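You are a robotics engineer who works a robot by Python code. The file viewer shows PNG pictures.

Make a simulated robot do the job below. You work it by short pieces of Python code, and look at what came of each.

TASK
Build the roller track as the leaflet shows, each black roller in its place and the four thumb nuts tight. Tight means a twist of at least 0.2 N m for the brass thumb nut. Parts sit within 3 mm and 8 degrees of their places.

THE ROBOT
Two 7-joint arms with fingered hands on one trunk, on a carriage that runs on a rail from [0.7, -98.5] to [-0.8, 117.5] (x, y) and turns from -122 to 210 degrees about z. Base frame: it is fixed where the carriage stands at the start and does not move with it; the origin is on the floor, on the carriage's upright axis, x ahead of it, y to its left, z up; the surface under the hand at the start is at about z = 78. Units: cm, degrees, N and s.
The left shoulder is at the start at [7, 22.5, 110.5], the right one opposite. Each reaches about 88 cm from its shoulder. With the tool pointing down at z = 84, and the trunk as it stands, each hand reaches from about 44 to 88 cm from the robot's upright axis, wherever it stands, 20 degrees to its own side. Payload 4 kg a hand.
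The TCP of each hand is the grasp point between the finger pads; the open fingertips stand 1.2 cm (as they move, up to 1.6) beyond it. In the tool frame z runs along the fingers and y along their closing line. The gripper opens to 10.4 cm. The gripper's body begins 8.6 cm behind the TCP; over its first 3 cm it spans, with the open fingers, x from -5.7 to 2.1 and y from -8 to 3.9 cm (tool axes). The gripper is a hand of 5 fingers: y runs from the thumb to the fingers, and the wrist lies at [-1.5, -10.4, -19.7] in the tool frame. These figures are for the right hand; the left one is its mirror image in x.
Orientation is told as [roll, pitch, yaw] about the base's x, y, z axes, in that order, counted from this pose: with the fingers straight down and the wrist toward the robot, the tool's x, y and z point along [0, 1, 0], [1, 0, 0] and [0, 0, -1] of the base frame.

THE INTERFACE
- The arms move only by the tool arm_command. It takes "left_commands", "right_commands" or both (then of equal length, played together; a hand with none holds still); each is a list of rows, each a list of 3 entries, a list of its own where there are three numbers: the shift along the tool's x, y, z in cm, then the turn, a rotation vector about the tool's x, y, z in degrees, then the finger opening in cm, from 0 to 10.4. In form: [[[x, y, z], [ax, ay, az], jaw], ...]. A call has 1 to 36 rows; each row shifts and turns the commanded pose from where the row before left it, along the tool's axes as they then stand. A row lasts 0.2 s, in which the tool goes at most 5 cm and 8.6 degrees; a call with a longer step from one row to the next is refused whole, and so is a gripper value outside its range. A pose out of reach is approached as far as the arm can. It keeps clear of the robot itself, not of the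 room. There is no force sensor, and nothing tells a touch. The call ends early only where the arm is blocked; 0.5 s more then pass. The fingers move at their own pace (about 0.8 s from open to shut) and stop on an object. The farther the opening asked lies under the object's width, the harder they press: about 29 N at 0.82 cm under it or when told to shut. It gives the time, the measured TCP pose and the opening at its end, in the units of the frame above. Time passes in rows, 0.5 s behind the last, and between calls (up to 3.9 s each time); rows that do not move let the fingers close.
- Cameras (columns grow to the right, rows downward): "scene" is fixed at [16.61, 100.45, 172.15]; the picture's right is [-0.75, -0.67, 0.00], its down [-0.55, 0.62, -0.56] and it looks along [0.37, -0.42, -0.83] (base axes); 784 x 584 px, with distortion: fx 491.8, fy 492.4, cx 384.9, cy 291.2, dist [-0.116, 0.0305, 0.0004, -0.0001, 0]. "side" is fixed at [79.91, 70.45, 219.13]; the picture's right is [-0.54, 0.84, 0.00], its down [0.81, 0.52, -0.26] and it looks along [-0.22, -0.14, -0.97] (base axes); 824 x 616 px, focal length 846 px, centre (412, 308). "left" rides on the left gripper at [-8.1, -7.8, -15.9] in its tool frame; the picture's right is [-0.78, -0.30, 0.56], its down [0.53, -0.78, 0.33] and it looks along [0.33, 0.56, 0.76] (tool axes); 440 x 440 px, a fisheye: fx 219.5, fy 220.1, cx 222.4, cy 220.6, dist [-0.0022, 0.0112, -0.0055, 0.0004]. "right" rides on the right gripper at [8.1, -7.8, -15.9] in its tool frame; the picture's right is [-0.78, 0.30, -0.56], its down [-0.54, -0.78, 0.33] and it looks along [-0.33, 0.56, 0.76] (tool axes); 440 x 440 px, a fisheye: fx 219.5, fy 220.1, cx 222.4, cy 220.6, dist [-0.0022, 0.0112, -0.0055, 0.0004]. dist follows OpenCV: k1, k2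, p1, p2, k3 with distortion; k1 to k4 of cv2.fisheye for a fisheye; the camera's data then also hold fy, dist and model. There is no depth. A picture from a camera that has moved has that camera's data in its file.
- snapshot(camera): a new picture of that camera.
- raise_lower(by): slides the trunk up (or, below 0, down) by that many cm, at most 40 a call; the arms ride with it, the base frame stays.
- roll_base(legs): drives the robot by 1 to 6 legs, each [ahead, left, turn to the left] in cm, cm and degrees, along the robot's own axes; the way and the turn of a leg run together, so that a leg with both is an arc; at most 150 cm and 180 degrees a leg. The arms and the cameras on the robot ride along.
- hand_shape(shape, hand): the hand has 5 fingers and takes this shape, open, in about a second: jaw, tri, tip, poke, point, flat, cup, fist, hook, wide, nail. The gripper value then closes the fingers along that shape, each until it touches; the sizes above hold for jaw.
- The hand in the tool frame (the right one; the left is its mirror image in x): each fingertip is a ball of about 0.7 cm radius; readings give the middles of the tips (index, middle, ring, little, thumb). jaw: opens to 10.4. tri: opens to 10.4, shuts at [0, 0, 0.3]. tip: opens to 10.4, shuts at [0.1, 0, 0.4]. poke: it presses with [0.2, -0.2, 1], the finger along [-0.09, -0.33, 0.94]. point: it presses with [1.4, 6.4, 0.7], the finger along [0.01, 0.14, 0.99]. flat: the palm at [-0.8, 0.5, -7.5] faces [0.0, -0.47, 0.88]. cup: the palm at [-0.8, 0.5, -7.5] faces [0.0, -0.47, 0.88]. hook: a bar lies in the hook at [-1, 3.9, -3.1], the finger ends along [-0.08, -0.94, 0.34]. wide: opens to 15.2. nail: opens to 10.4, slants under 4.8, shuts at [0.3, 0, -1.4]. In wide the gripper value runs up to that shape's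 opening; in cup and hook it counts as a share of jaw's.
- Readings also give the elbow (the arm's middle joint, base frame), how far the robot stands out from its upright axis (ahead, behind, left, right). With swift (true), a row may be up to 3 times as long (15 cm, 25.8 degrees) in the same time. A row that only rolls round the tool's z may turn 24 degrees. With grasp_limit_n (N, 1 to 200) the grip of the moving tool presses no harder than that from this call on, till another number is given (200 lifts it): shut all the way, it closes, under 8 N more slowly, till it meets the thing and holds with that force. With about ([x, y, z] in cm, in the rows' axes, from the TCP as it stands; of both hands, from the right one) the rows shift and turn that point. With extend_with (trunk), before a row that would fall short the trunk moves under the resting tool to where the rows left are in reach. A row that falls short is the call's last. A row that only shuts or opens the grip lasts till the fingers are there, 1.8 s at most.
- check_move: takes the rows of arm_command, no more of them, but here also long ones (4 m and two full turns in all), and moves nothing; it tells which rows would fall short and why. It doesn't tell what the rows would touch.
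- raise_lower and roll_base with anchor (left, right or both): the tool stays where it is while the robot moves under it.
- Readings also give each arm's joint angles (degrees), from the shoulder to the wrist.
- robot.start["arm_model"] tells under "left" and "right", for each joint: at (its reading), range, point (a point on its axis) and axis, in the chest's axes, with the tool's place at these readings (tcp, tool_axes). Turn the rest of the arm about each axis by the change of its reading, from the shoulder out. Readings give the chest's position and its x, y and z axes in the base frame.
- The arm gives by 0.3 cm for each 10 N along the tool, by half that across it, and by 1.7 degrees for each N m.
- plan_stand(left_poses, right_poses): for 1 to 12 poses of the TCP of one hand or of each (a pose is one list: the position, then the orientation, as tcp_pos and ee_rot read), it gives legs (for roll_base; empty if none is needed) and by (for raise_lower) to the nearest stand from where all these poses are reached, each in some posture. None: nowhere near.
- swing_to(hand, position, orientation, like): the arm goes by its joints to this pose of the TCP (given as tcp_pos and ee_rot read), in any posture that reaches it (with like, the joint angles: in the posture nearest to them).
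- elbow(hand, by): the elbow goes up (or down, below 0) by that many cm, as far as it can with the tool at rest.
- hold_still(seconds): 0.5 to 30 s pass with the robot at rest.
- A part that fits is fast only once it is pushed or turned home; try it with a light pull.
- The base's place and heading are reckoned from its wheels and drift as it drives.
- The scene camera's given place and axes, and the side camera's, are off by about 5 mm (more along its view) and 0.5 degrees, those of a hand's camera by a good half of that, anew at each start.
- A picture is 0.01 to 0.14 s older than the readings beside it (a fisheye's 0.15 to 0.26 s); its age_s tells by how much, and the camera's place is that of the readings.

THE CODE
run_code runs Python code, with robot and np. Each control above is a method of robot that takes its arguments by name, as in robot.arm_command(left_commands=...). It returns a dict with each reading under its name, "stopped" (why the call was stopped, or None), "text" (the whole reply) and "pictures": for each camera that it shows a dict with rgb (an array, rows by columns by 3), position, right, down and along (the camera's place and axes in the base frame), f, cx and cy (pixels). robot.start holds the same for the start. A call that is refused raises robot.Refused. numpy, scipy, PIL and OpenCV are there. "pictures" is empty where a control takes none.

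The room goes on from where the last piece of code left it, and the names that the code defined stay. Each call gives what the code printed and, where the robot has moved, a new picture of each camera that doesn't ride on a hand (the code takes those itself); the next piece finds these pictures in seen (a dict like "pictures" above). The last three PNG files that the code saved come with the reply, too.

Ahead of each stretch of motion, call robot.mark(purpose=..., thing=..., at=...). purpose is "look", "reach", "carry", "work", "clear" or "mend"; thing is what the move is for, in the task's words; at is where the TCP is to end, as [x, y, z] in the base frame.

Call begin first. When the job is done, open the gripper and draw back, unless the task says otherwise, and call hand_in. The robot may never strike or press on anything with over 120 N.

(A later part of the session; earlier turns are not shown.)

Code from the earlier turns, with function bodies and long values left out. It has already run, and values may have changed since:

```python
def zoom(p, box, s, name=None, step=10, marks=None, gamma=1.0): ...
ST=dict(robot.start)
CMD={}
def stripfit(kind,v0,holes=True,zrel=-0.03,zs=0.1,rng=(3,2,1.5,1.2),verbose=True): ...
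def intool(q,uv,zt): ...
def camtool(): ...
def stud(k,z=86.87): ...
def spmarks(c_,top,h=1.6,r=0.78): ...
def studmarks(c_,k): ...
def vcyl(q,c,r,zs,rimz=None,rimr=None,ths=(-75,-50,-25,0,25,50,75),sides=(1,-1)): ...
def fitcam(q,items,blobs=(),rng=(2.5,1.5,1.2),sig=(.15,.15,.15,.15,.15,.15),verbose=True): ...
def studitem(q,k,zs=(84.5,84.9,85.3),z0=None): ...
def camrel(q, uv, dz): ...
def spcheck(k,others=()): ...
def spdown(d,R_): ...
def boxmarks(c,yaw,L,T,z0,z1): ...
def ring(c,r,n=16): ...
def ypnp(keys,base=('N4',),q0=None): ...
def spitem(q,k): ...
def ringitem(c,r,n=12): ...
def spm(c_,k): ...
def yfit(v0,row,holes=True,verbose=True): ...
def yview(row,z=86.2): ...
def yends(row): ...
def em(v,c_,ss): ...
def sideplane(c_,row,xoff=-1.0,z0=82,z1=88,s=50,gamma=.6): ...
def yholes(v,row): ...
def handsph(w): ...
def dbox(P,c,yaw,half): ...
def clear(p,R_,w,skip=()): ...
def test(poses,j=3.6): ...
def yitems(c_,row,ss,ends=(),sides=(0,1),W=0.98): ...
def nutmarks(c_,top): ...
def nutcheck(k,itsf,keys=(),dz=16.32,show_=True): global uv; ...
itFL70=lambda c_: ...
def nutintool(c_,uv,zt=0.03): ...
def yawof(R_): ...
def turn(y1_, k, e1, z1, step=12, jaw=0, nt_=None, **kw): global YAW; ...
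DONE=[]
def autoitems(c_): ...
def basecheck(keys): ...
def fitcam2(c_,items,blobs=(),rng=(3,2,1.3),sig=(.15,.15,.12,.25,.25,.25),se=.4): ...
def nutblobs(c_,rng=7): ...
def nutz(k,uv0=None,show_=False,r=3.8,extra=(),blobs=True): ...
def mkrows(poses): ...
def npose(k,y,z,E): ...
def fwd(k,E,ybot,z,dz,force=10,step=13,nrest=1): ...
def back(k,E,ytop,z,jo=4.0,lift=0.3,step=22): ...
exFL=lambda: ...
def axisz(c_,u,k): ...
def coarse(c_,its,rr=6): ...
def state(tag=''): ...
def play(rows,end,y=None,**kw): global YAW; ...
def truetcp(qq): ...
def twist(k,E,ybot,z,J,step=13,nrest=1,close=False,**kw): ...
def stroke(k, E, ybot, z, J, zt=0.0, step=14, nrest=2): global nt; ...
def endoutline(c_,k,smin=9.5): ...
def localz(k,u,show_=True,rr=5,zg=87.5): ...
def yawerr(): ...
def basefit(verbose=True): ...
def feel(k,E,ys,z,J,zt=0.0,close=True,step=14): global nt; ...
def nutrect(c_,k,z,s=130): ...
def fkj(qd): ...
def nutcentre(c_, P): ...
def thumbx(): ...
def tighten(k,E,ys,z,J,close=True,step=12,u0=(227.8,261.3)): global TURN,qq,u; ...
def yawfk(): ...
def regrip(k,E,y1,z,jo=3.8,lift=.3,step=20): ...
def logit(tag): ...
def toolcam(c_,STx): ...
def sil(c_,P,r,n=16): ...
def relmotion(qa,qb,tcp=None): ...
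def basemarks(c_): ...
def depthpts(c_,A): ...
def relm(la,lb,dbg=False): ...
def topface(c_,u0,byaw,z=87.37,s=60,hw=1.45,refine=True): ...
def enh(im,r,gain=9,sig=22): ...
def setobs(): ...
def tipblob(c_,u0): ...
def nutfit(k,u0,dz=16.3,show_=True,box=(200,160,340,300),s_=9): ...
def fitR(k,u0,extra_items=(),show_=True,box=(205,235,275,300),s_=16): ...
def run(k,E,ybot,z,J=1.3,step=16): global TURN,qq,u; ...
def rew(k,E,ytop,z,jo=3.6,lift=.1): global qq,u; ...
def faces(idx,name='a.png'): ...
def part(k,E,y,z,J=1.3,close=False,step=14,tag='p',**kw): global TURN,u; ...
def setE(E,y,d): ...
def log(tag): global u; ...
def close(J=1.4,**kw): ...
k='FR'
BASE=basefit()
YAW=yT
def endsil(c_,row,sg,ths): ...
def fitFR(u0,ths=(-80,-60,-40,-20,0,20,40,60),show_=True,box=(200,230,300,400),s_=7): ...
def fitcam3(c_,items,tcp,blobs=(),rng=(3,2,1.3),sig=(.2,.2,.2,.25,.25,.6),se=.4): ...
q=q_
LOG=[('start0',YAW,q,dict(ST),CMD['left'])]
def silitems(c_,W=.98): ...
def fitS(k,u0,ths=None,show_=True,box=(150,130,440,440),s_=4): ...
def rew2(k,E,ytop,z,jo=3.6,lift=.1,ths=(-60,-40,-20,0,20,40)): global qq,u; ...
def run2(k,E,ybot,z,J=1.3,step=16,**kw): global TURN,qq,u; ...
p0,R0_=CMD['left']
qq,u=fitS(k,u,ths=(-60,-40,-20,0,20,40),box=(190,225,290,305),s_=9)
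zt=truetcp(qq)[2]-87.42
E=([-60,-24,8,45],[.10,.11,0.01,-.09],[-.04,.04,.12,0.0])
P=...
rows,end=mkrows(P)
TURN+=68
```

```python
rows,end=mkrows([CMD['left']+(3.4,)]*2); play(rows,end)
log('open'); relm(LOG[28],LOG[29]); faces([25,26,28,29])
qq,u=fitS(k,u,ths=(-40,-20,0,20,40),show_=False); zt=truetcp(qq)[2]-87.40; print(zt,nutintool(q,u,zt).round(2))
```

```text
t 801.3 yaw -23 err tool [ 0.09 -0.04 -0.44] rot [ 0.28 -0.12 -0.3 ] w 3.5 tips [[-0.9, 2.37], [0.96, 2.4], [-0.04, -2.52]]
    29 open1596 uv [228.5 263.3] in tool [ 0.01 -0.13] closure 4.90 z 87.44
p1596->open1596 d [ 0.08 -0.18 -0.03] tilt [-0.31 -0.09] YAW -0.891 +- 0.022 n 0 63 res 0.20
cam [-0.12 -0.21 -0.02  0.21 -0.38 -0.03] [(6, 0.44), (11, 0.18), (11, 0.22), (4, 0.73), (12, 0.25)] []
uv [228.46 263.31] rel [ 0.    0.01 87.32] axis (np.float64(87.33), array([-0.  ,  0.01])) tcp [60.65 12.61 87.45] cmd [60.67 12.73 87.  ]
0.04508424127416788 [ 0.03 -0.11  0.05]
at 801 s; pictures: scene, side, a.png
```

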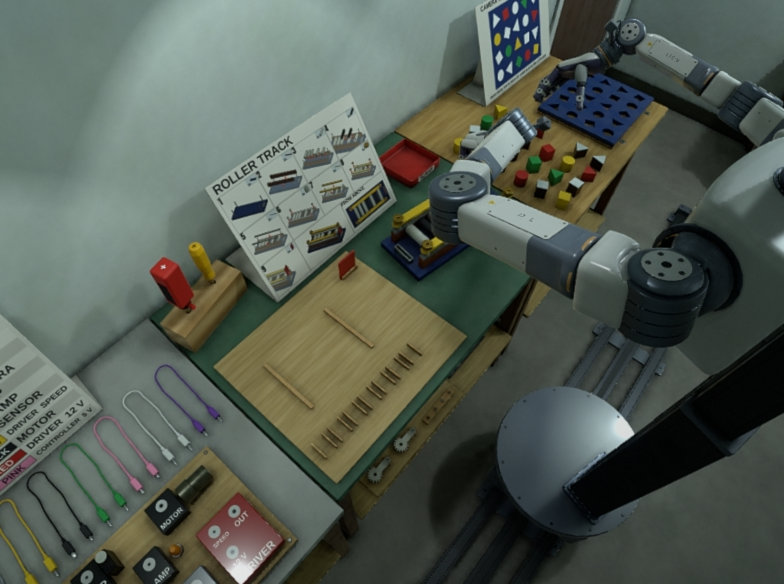

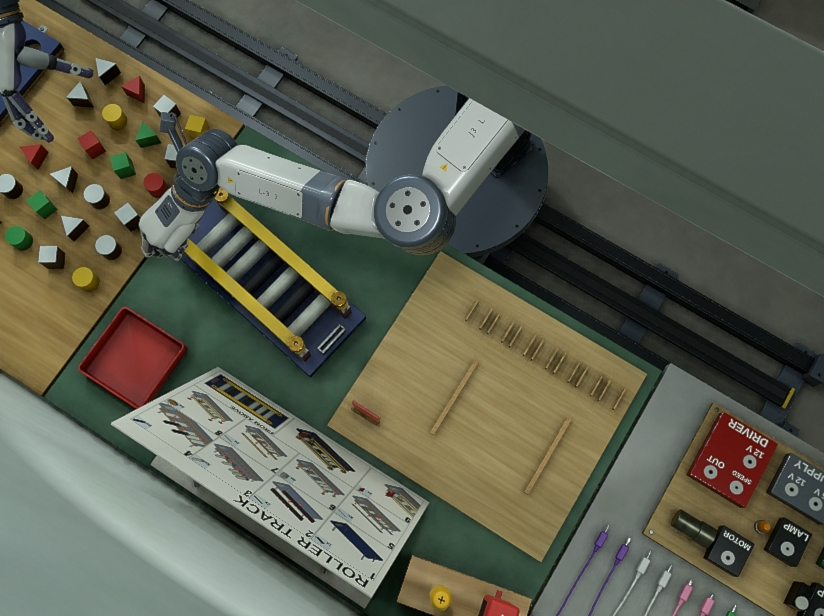

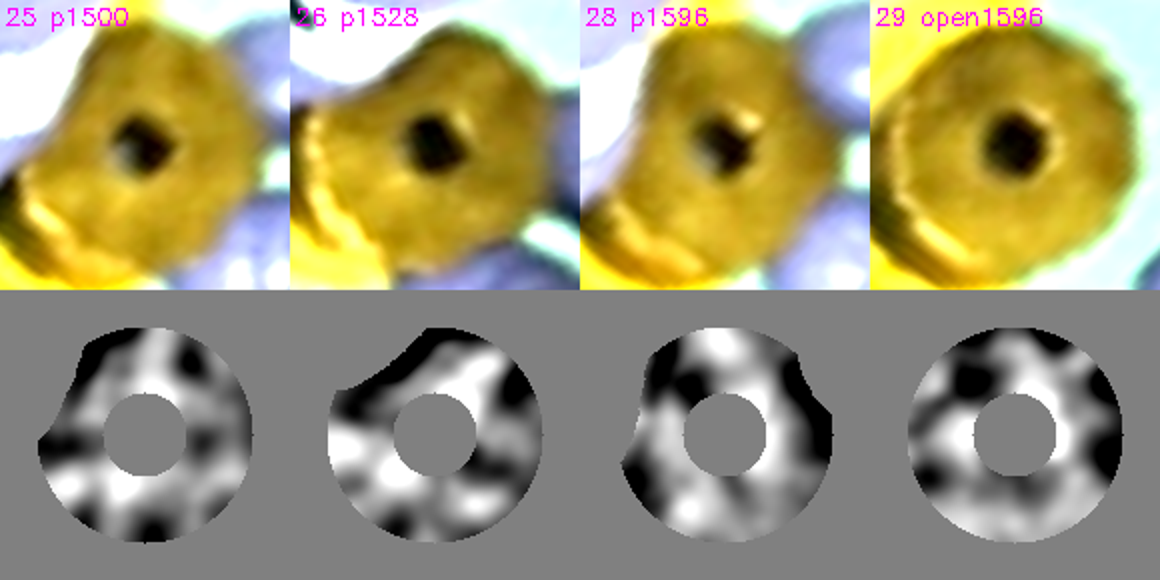

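```python
E=([-60,-48,-23,8,45],[.06,.05,0.0,0.02,-.09],[.03,.06,.15,.19,0.0])
P=[npose(k,-23,86.98,E)+(3.4,)]*2; rows,end=mkrows(P); play(rows,end,-23)
clo=close(1.0,grasp_limit_n=25); print(ST['left_fingertips'])
zoom(q,(195,225,265,305),8,'b.png',step=20,gamma=.6)
```

```text
t 801.8 yaw -23 err tool [ 0.02 -0.11 -0.48] rot [ 0.24 -0.21 -0.2 ] w 3.5 tips [[-0.9, 2.37], [0.96, 2.4], [-0.04, -2.52]]
t 803.1 yaw -23 err tool [ 0.   -0.1  -0.41] rot [ 0.28 -0.12 -0.2 ] w 1.76 tips [[-0.93, 1.53], [1.01, 1.51], [-0.09, -1.46]]
    30 closed1596 uv [225.7 260.5] in tool [0.2  0.31] closure 2.98 z 87.39
[[-0.93, 1.53, 0.31], [1.01, 1.51, 0.26], [2.51, -0.72, -6.19], [3.58, -0.81, -6.66], [-0.09, -1.46, 0.22]]
at 803 s; pictures: scene, side, b.png
```

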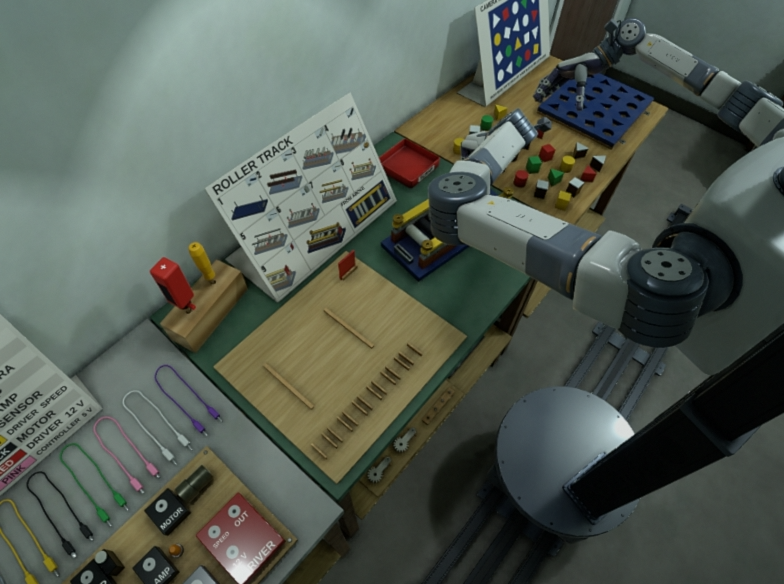

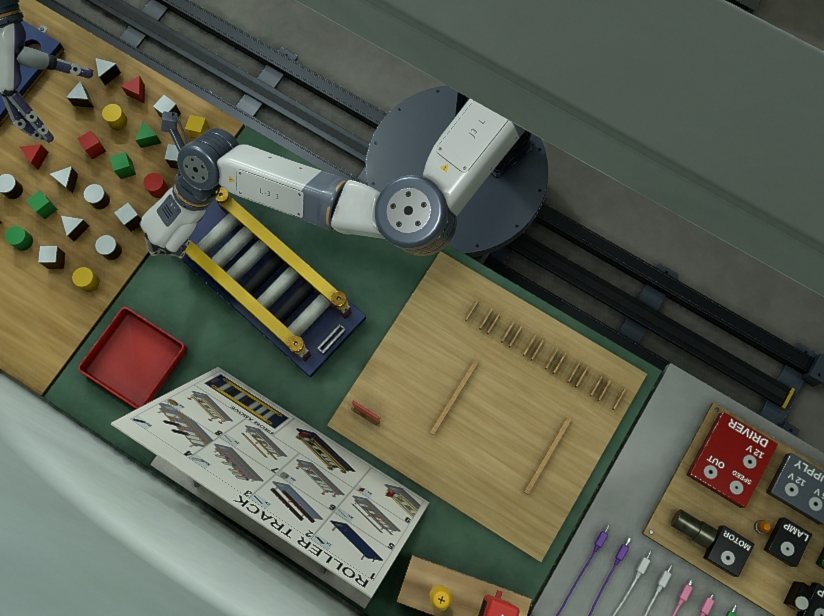

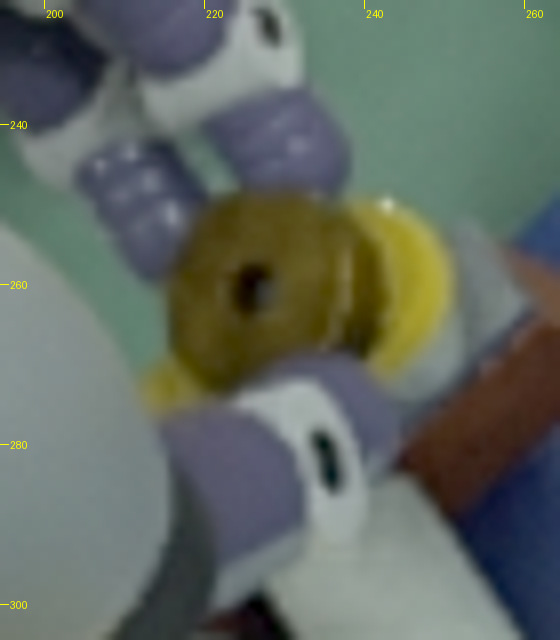

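```python
v=relm(LOG[29],LOG[30]); print(LOG[30][4][0]-LOG[29][4][0])
qq,u=fitS(k,u,ths=(-40,-20,0,20,40),box=(190,225,290,305),s_=9); zt=truetcp(qq)[2]-87.40; print(zt,nutintool(q,u,zt).round(2))
print(basefit(),BASE)
```

```text
open1596->closed1596 d [-0.15 -0.09 -0.17] tilt [0.21 0.07] YAW -0.018 +- 0.033 n 0 65 res 0.30
[-0.11  0.11 -0.02]
cam [-0.02 -0.24 -0.31 -0.14 -0.19 -0.02] [(4, 0.37), (11, 0.1), (11, 0.25), (4, 0.64), (12, 0.24)] []
uv [225.72 260.48] rel [ 0.15  0.09 87.09] axis (np.float64(87.33), array([-0.01,  0.03])) tcp [60.36 12.71 87.15] cmd [60.56 12.84 86.98]
-0.2516099538226939 [ 0.07  0.19 -0.25]
base [57.98 26.84 -9.34] [44, 46] was [57.94 26.84 -9.61]
[57.98 26.84 -9.34] [57.94 26.84 -9.61]
at 803 s; pictures: a.png
```

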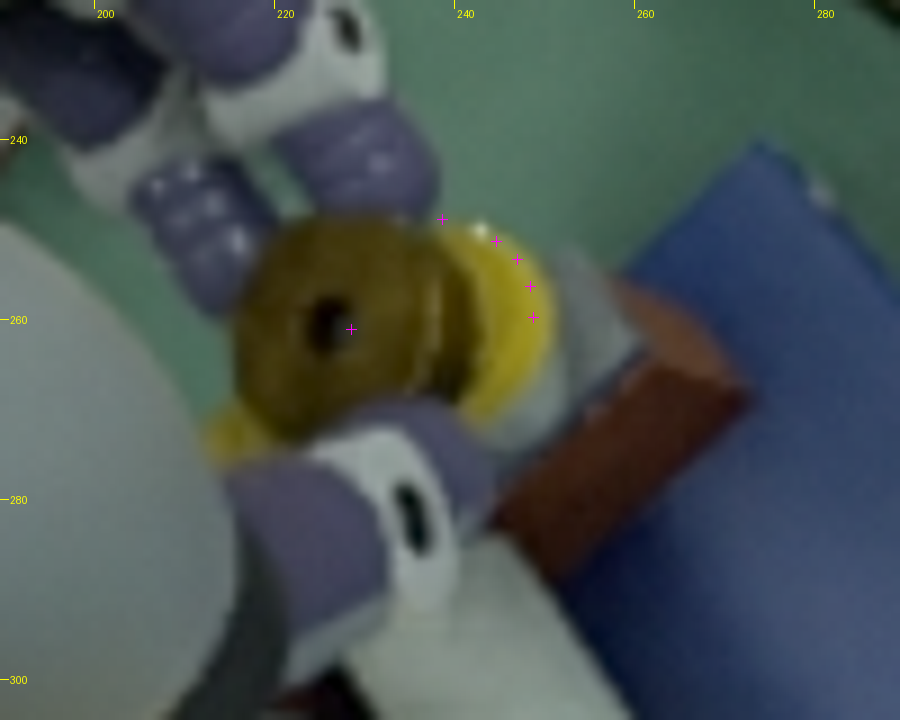

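```python
E=([-60,-41,-29,-23,8],[.19,.19,.14,0.0,0.02],[.1,.16,.22,.15,.19])
print(part(k,E,-41,87.06,J=1.0,step=6)); print(ST['left_fingertips'])
faces([26,28,29,30,31]); zoom(q,(195,225,265,305),8,'b.png',step=20,gamma=.6)
```

```text
t 804.6 yaw -41 err tool [-0.01 -0.14 -0.39] rot [-0.08  0.07 -0.1 ] w 1.67 tips [[-0.81, 1.62], [0.89, 1.25], [-0.56, -1.68]]
   TURN 1614 uv [228.3 260.6] closure 3.12 fk 0.07
False
[[-0.81, 1.62, 0.42], [0.89, 1.25, 0.28], [2.6, -0.49, -6.45], [3.72, -0.63, -7.05], [-0.56, -1.68, 0.26]]
at 805 s; pictures: scene, side, a.png, b.png
```

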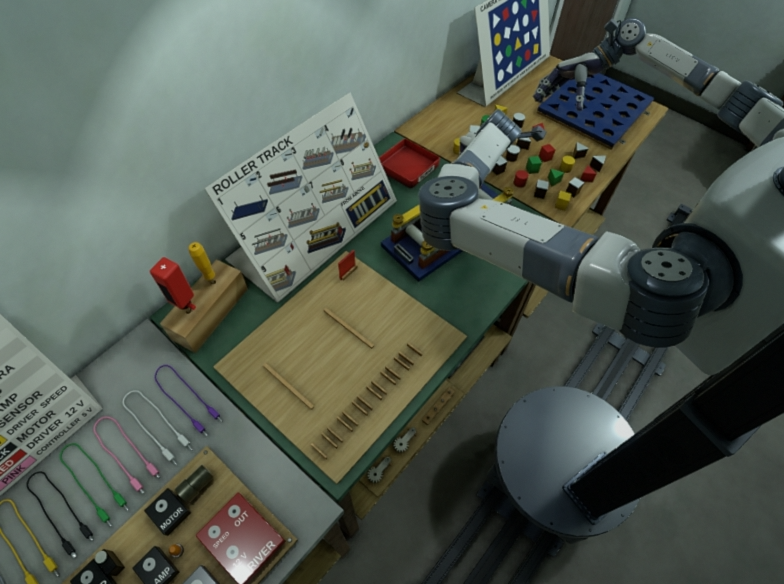

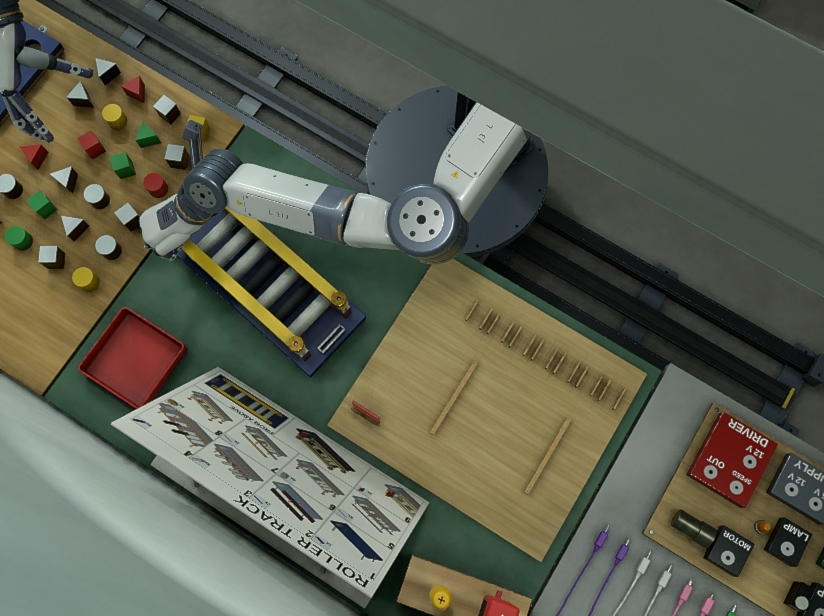

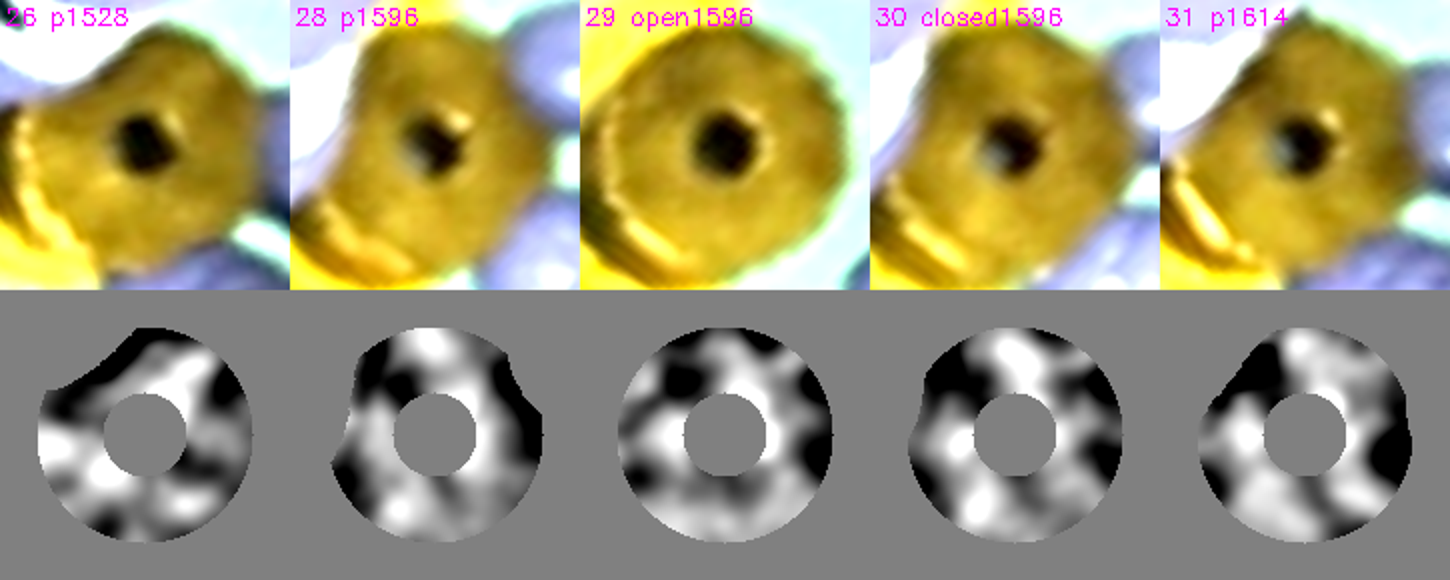

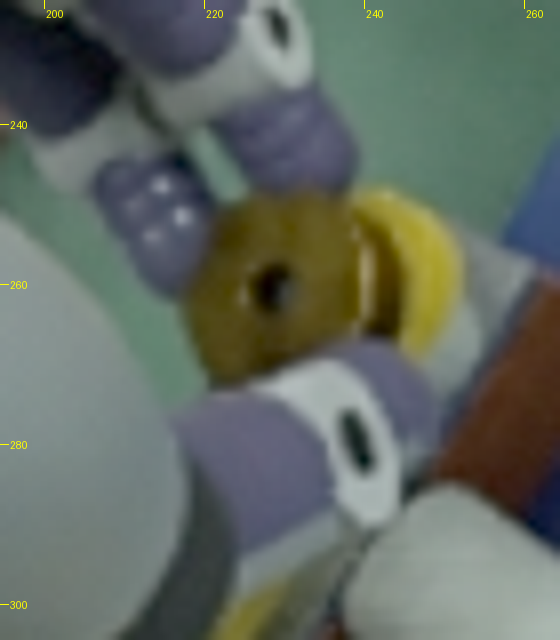

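```python
rows,end=mkrows([CMD['left']+(3.4,)]); play(rows,end)
log('open'); relm(LOG[31],LOG[32]); print(yawfk()); faces([29,30,31,32]); print(basefit())
DONE.append('FR'); EFR=E; LOGFR=LOG
```

```text
t 805.9 yaw -41 err tool [ 0.01 -0.08 -0.62] rot [-0.21 -0.08 -0.3 ] w 3.54 tips [[-0.85, 2.4], [0.86, 2.35], [-0.14, -2.55]]
    32 open1614 uv [229.8 262.2] in tool [-0.19 -0.07] closure 4.92 z 87.68
p1614->open1614 d [ 0.07 -0.06  0.15] tilt [-0.39 -0.06] YAW -0.342 +- 0.033 n 0 49 res 0.11
-0.15
base [57.98 26.84 -9.34] [46, 41] was [57.94 26.84 -9.61]
[57.98 26.84 -9.34]
at 806 s; pictures: scene, side, a.png
```

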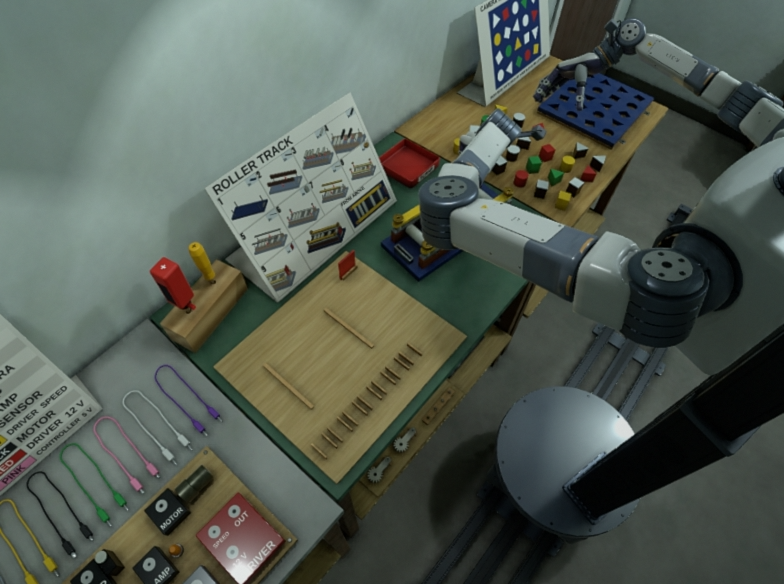

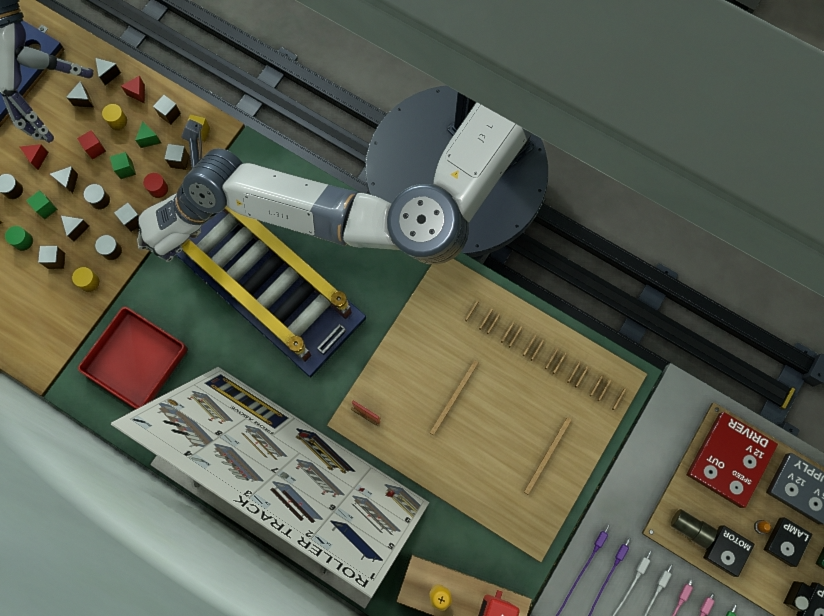

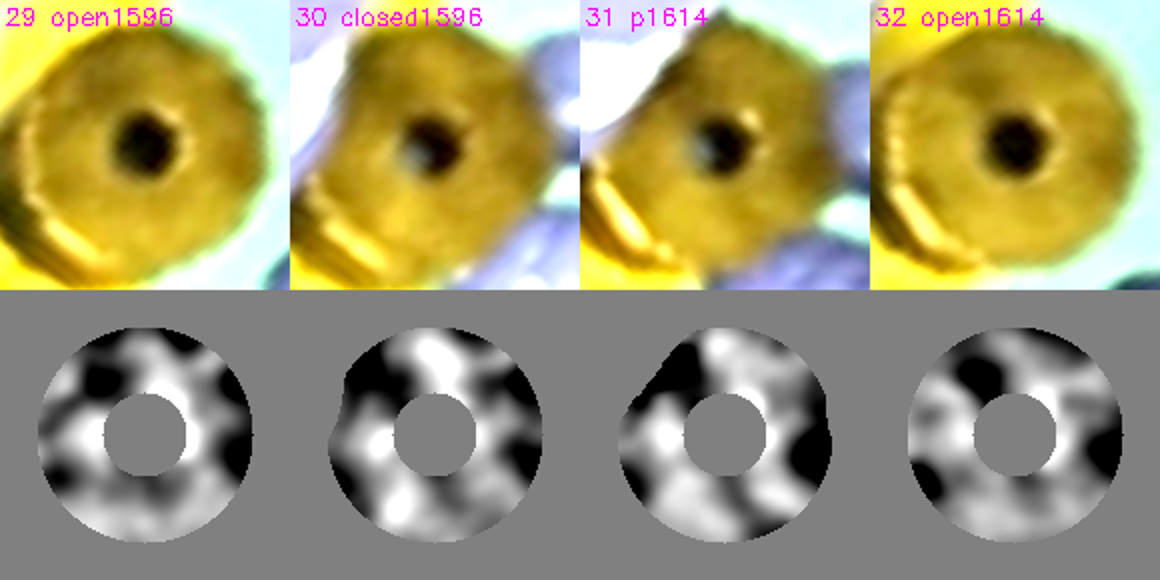

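```python
DONE.remove('FR')
E=([-60,-41,-20,0,8],[.19,.19,.16,.1,.08],[.1,.16,.21,.24,.24])
P=[npose(k,y,87.03,E)+(3.4,) for y in (-32,-15,-3,0,0,0,0,0)]; rows,end=mkrows(P); play(rows,end,0)
log('open'); qq,u=fitS(k,u,ths=(-60,-40,-20,0,20),box=(190,225,290,305),s_=9); zt=truetcp(qq)[2]-87.40; print(zt,nutintool(q,u,zt).round(2))
```

```text
t 807.6 yaw 0 err tool [ 0.11 -0.01 -0.35] rot [ 0.1 -0.2 -0.6] w 3.54 tips [[-0.85, 2.4], [0.86, 2.35], [-0.06, -2.53]]
    33 open1614 uv [229.3 262. ] in tool [-0.08 -0.03] closure 4.90 z 87.38
cam [ 0.12 -0.02 -0.02 -0.08 -0.24  0.28] [(8, 0.17), (8, 0.14), (5, 0.21), (9, 0.13)] []
uv [229.25 261.97] rel [ 0.09  0.12 87.36] axis (np.float64(87.58), array([-0.01,  0.01])) tcp [60.71 12.87 87.42] cmd [60.67 12.9  87.03]
0.023559729585073796 [-0.07 -0.02  0.02]
at 808 s; pictures: scene, side, a.png
```

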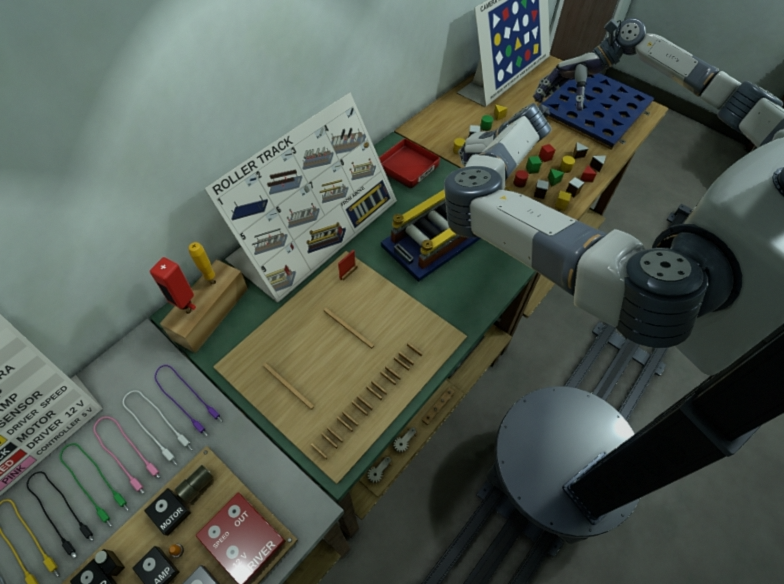

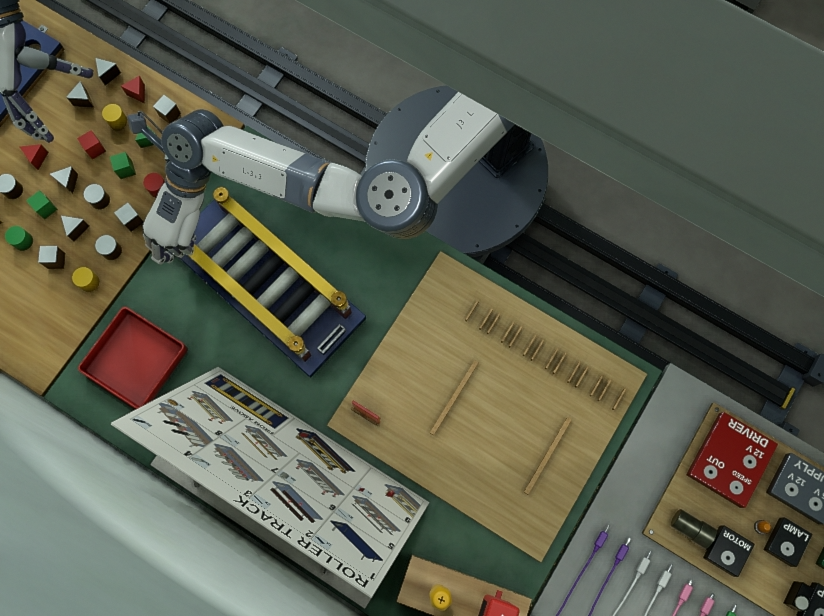

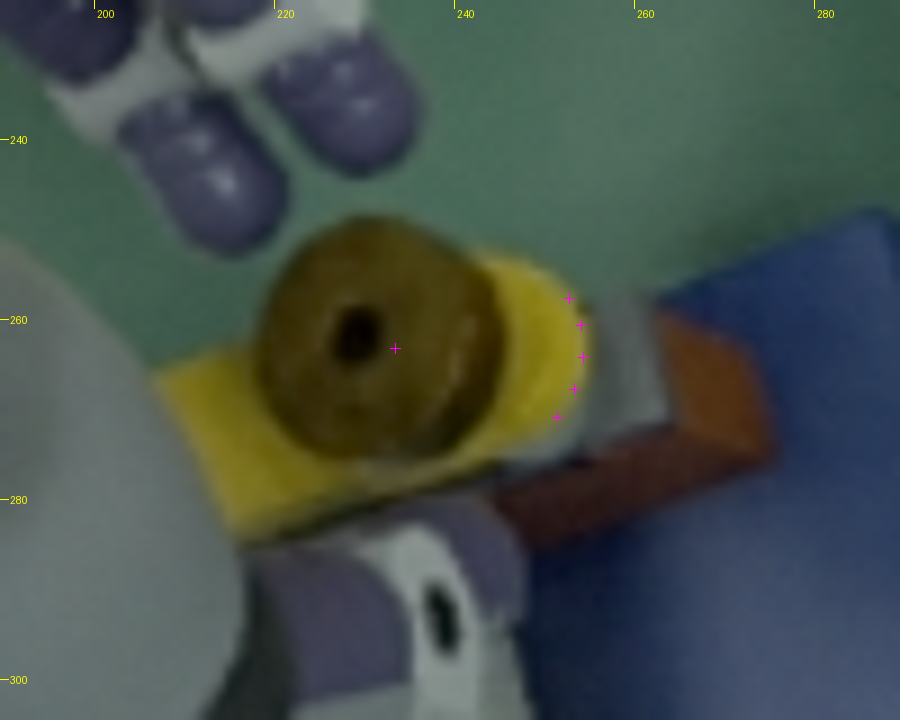

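```python
clo=close(1.0,grasp_limit_n=24); print(ST['left_fingertips'])
def part2(k,E,y,z,J=1.0,step=6,nrest=4,tag='p',**kw):
    global TURN
    d=YAW-y; twist(k,E,y,z,J,step=step,nrest=nrest,**kw); TURN+=d; c=log(tag); print('    fk',yawfk(),np.array(ST['left_fingertips'])[[0,1,4]].tolist()); return c
if clo>2.65 and abs(thumbx())<.3:
    part2(k,E,-20,87.05,step=5,nrest=3)
n_=len(LOG); faces(list(range(32,n_))); zoom(q,(195,225,265,305),8,'b.png',step=20,gamma=.6)
```

```text
t 808.7 yaw 0 err tool [ 0.15 -0.21 -0.18] rot [ 0.1 -0.2 -0.6] w 1.79 tips [[-0.92, 1.6], [0.85, 1.28], [0.09, -1.54]]
    34 closed1614 uv [227.8 260.3] in tool [0.01 0.15] closure 2.98 z 87.21
[[-0.92, 1.6, 0.32], [0.85, 1.28, 0.17], [2.48, -0.67, -6.04], [3.59, -0.81, -6.61], [0.09, -1.54, 0.21]]
t 810.5 yaw -20 err tool [ 0.09 -0.24 -0.39] rot [-0.03 -0.09 -0.3 ] w 1.72 tips [[-0.92, 1.6], [0.98, 1.13], [-0.26, -1.5]]
    35 p1634 uv [228.8 260.2] in tool [-0.09  0.12] closure 2.87 z 87.44
    fk -0.1 [[-0.92, 1.6, 0.32], [0.98, 1.13, 0.22], [-0.26, -1.5, 0.19]]
at 811 s; pictures: scene, side, a.png, b.png
```

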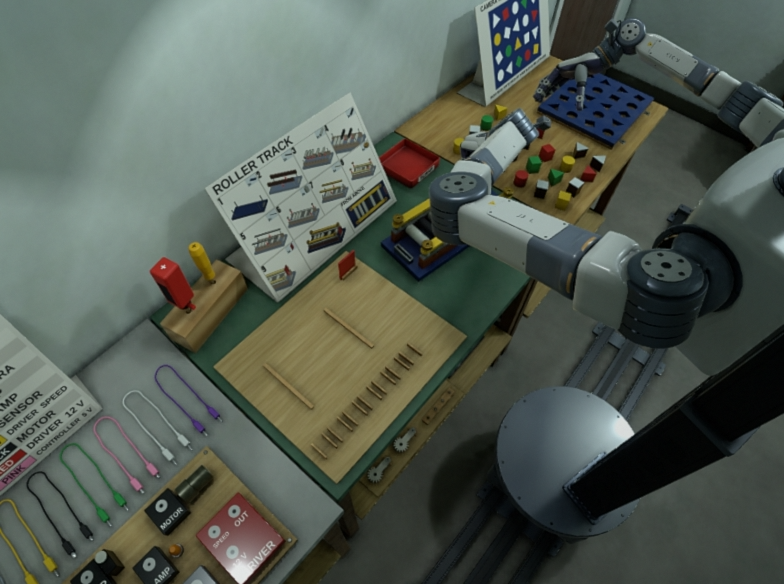

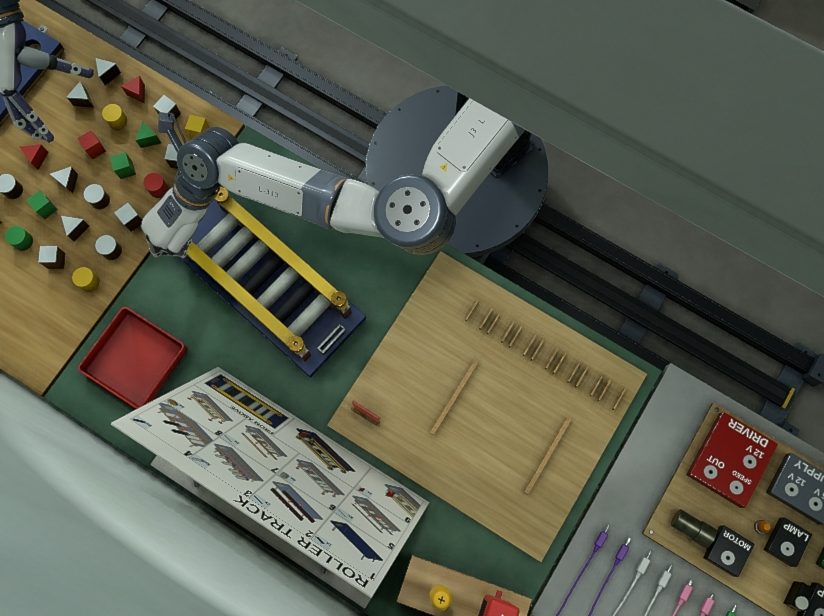

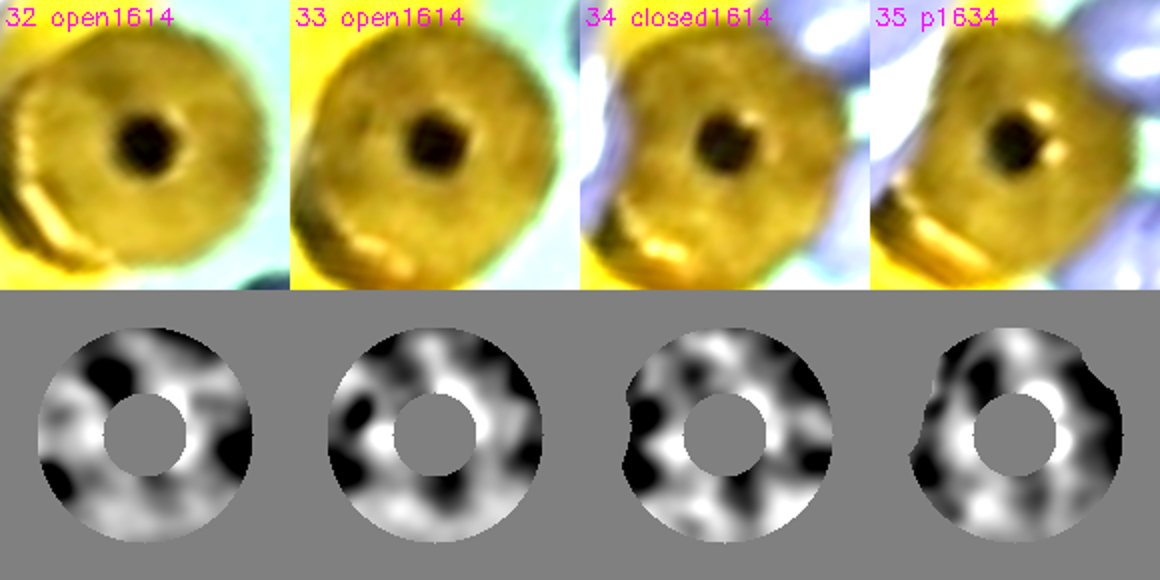

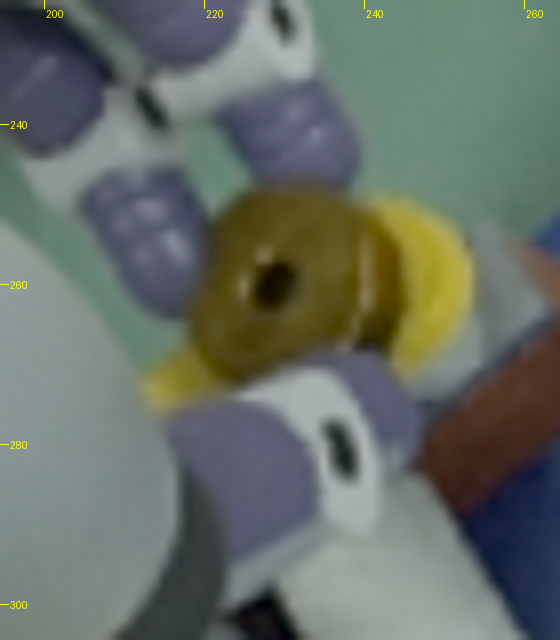

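```python
part2(k,E,-38,87.06,step=6,nrest=4)
zoom(q,(195,225,265,305),8,'b.png',step=20,gamma=.6)
t=np.array(ST['left_fingertips'])
if abs(t[4,0])<.65 and t[4,1]<-1.1:
    rows,end=mkrows([CMD['left']+(3.4,)]*2); play(rows,end); log('open'); relm(LOG[-2],LOG[-1]); print(yawfk())
faces(list(range(32,len(LOG))))
```

```text
t 812.2 yaw -38 err tool [ 0.01 -0.22 -0.42] rot [ 0.08 -0.06  0.  ] w 1.66 tips [[-0.92, 1.6], [0.98, 1.13], [-0.26, -1.5]]
    36 p1652 uv [228.4 259.7] in tool [-0.1   0.19] closure 2.87 z 87.48
    fk 0.25 [[-0.92, 1.6, 0.32], [0.98, 1.13, 0.22], [-0.26, -1.5, 0.19]]
t 813.7 yaw -38 err tool [ 0.01 -0.08 -0.48] rot [ 0.08 -0.06 -0.3 ] w 3.6 tips [[-0.96, 2.4], [0.91, 2.4], [0.04, -2.65]]
    37 open1652 uv [229.1 261.2] in tool [-0.13  0.07] closure 5.05 z 87.54
p1652->open1652 d [ 0.07 -0.11  0.11] tilt [-0.08  0.02] YAW -0.334 +- 0.023 n 1 56 res 0.14
-0.21
at 814 s; pictures: scene, side, b.png, a.png
```

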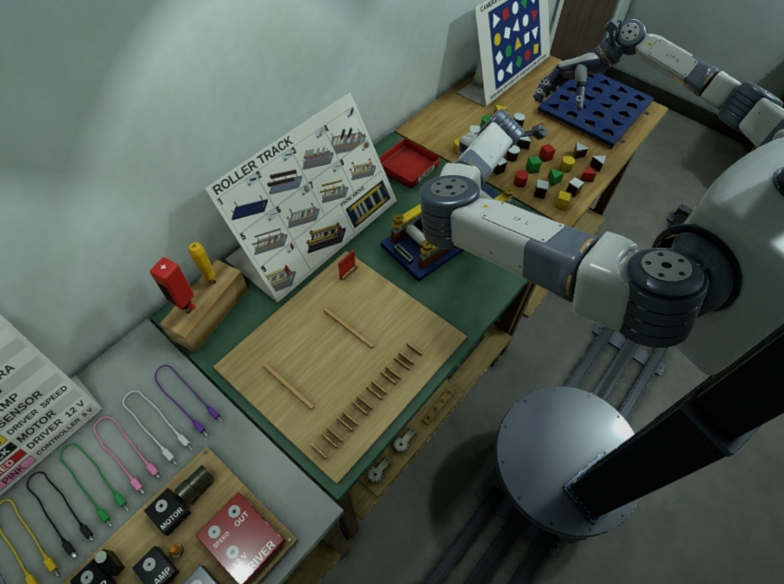

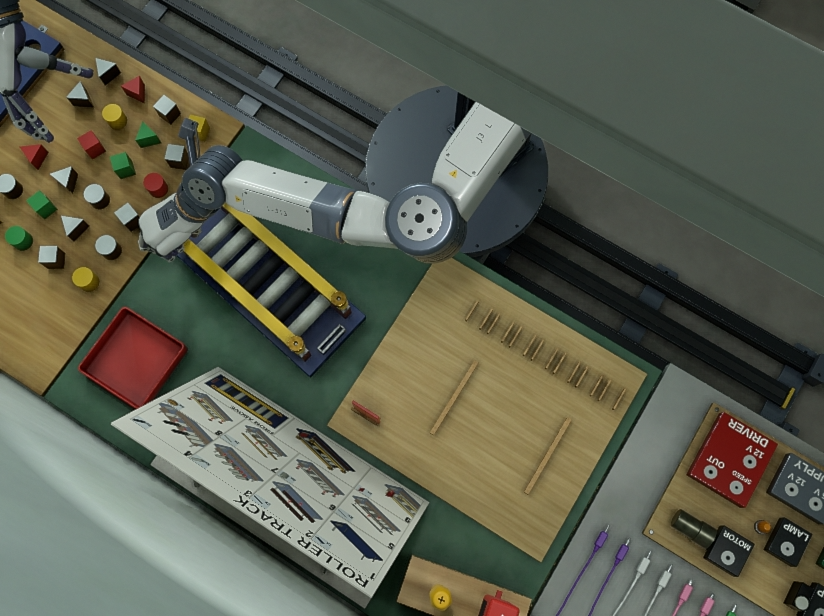

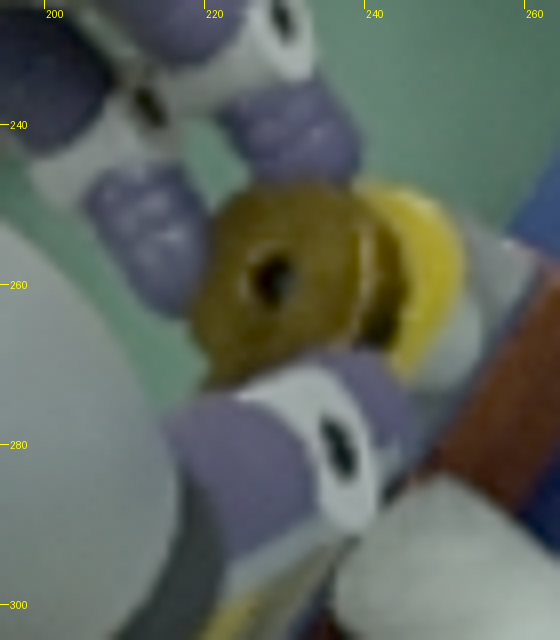

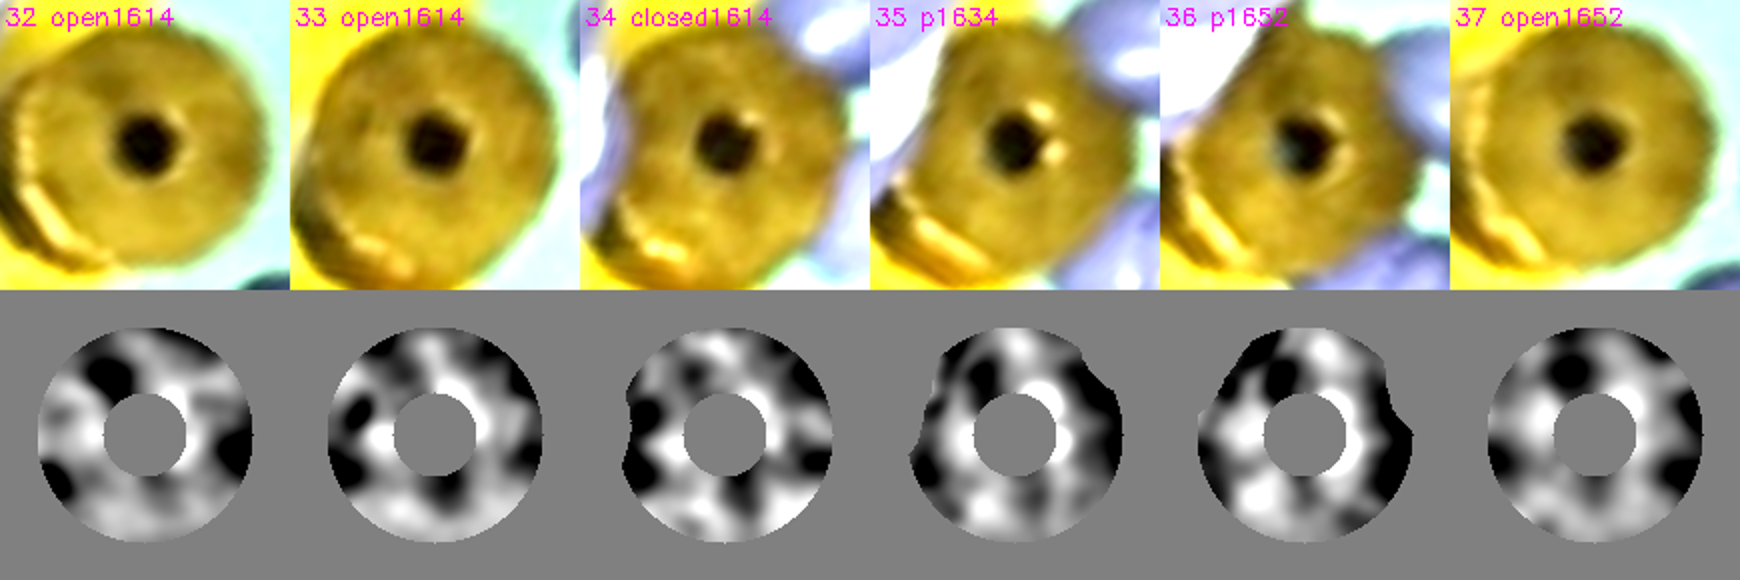

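```python
E=([-60,-41,-20,0,12],[.22,.22,.18,.1,.05],[.12,.19,.25,.29,.29])
P=[npose(k,y,87.05,E)+(3.4,) for y in (-30,-12,5,10,10,10)]; rows,end=mkrows(P); play(rows,end,10)
clo=close(0.0,grasp_limit_n=28); print(ST['left_fingertips'])
if clo>2.55 and abs(thumbx())<.35:
    part2(k,E,-14,87.07,J=0.0,step=6,nrest=3)
faces(list(range(36,len(LOG)))); zoom(q,(195,225,265,305),8,'b.png',step=20,gamma=.6)
```

```text
t 815.0 yaw 10 err tool [ 0.19 -0.02 -0.34] rot [ 0.08  0.12 -0.5 ] w 3.59 tips [[-0.96, 2.4], [0.91, 2.4], [0.04, -2.65]]
t 816.3 yaw 10 err tool [ 0.07 -0.03 -0.35] rot [ 0.1   0.02 -0.6 ] w 1.79 tips [[-0.91, 1.56], [0.89, 1.32], [-0.03, -1.94]]
    38 closed1652 uv [229.9 262.5] in tool [-0.16 -0.12] closure 3.38 z 87.4
[[-0.91, 1.56, 0.45], [0.89, 1.32, 0.31], [2.54, -0.74, -5.57], [3.64, -0.79, -6.07], [-0.03, -1.94, 0.3]]
t 818.1 yaw -14 err tool [ 0.34 -0.14 -0.38] rot [0.34 0.12 0.1 ] w 0.99 tips [[-1.47, 1.46], [1.05, 0.41], [0.0, -1.51]]
    39 p1676 uv [231.3 259.2] in tool [-0.43  0.12] closure 2.44 z 87.45
    fk 0.33 [[-1.47, 1.46, 0.4], [1.05, 0.41, 0.09], [0.0, -1.51, 0.18]]
at 818 s; pictures: scene, side, a.png, b.png
```

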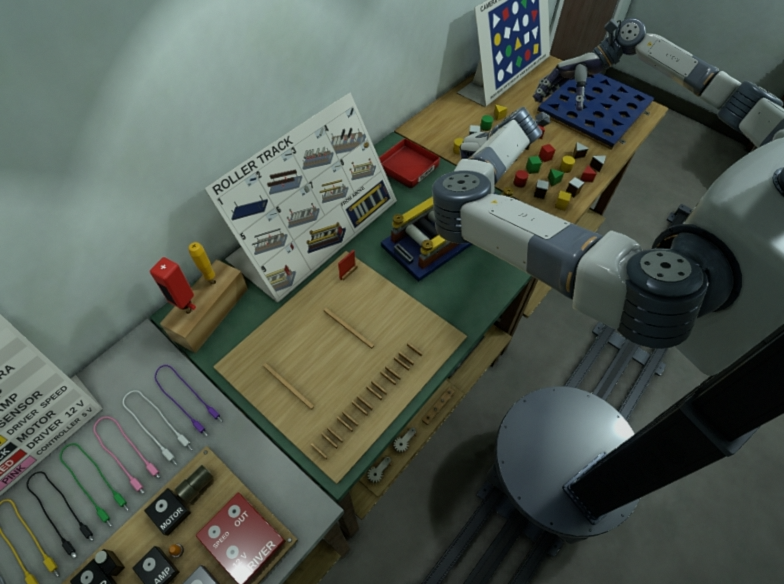

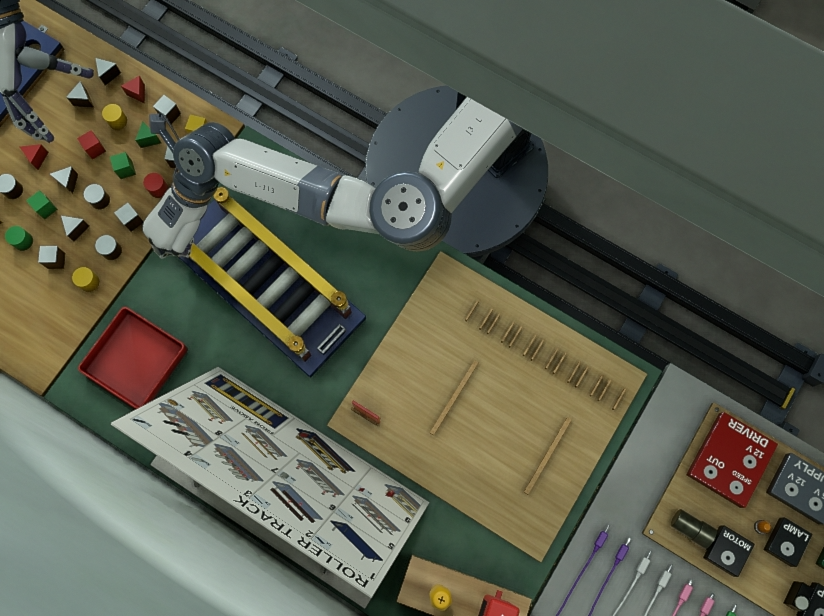

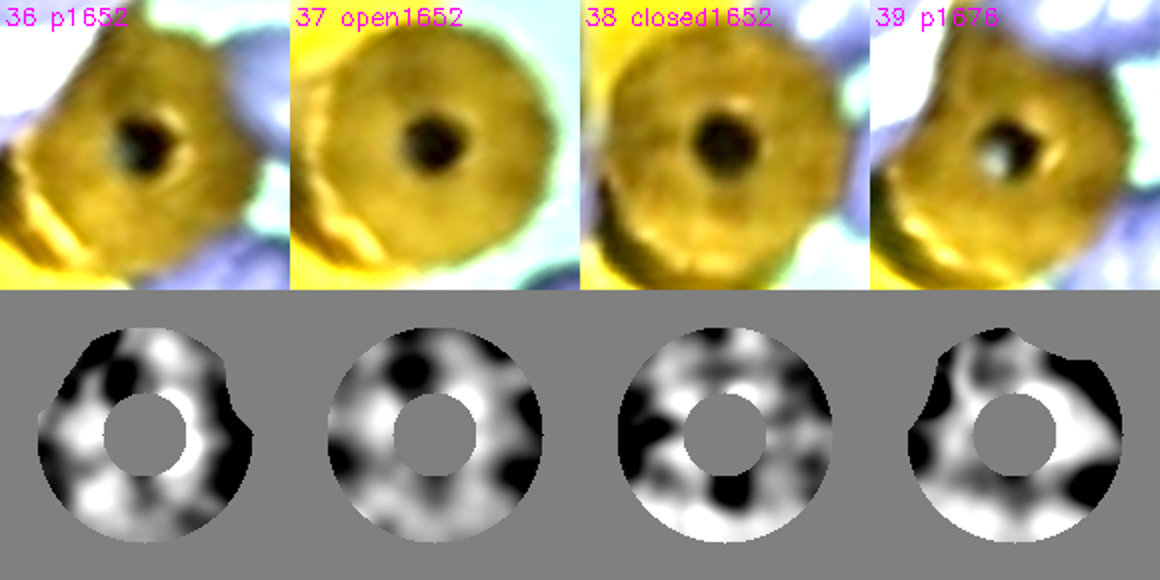

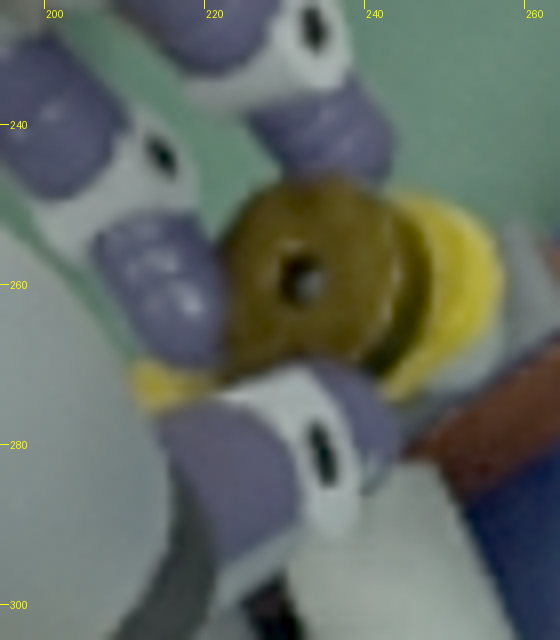

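```python
rows,end=mkrows([CMD['left']+(3.4,)]*2); play(rows,end); log('open'); relm(LOG[-2],LOG[-1]); print(yawfk())
faces([29,32,37,39,40]); print(basefit())
```

```text
t 819.5 yaw -14 err tool [-0.06 -0.01 -0.44] rot [ 0.05  0.19 -0.3 ] w 3.25 tips [[-0.95, 2.38], [0.95, 2.46], [-0.02, -2.51]]
    40 open1676 uv [229.7 261.8] in tool [-0.15 -0.04] closure 4.93 z 87.51
p1676->open1676 d [-0.04 -0.37  0.2 ] tilt [0.02 0.18] YAW -0.347 +- 0.028 n 2 63 res 0.23
-0.12
base [57.98 26.84 -9.42] [46, 46] was [57.94 26.84 -9.61]
[57.98 26.84 -9.42]
at 820 s; pictures: scene, side, a.png
```

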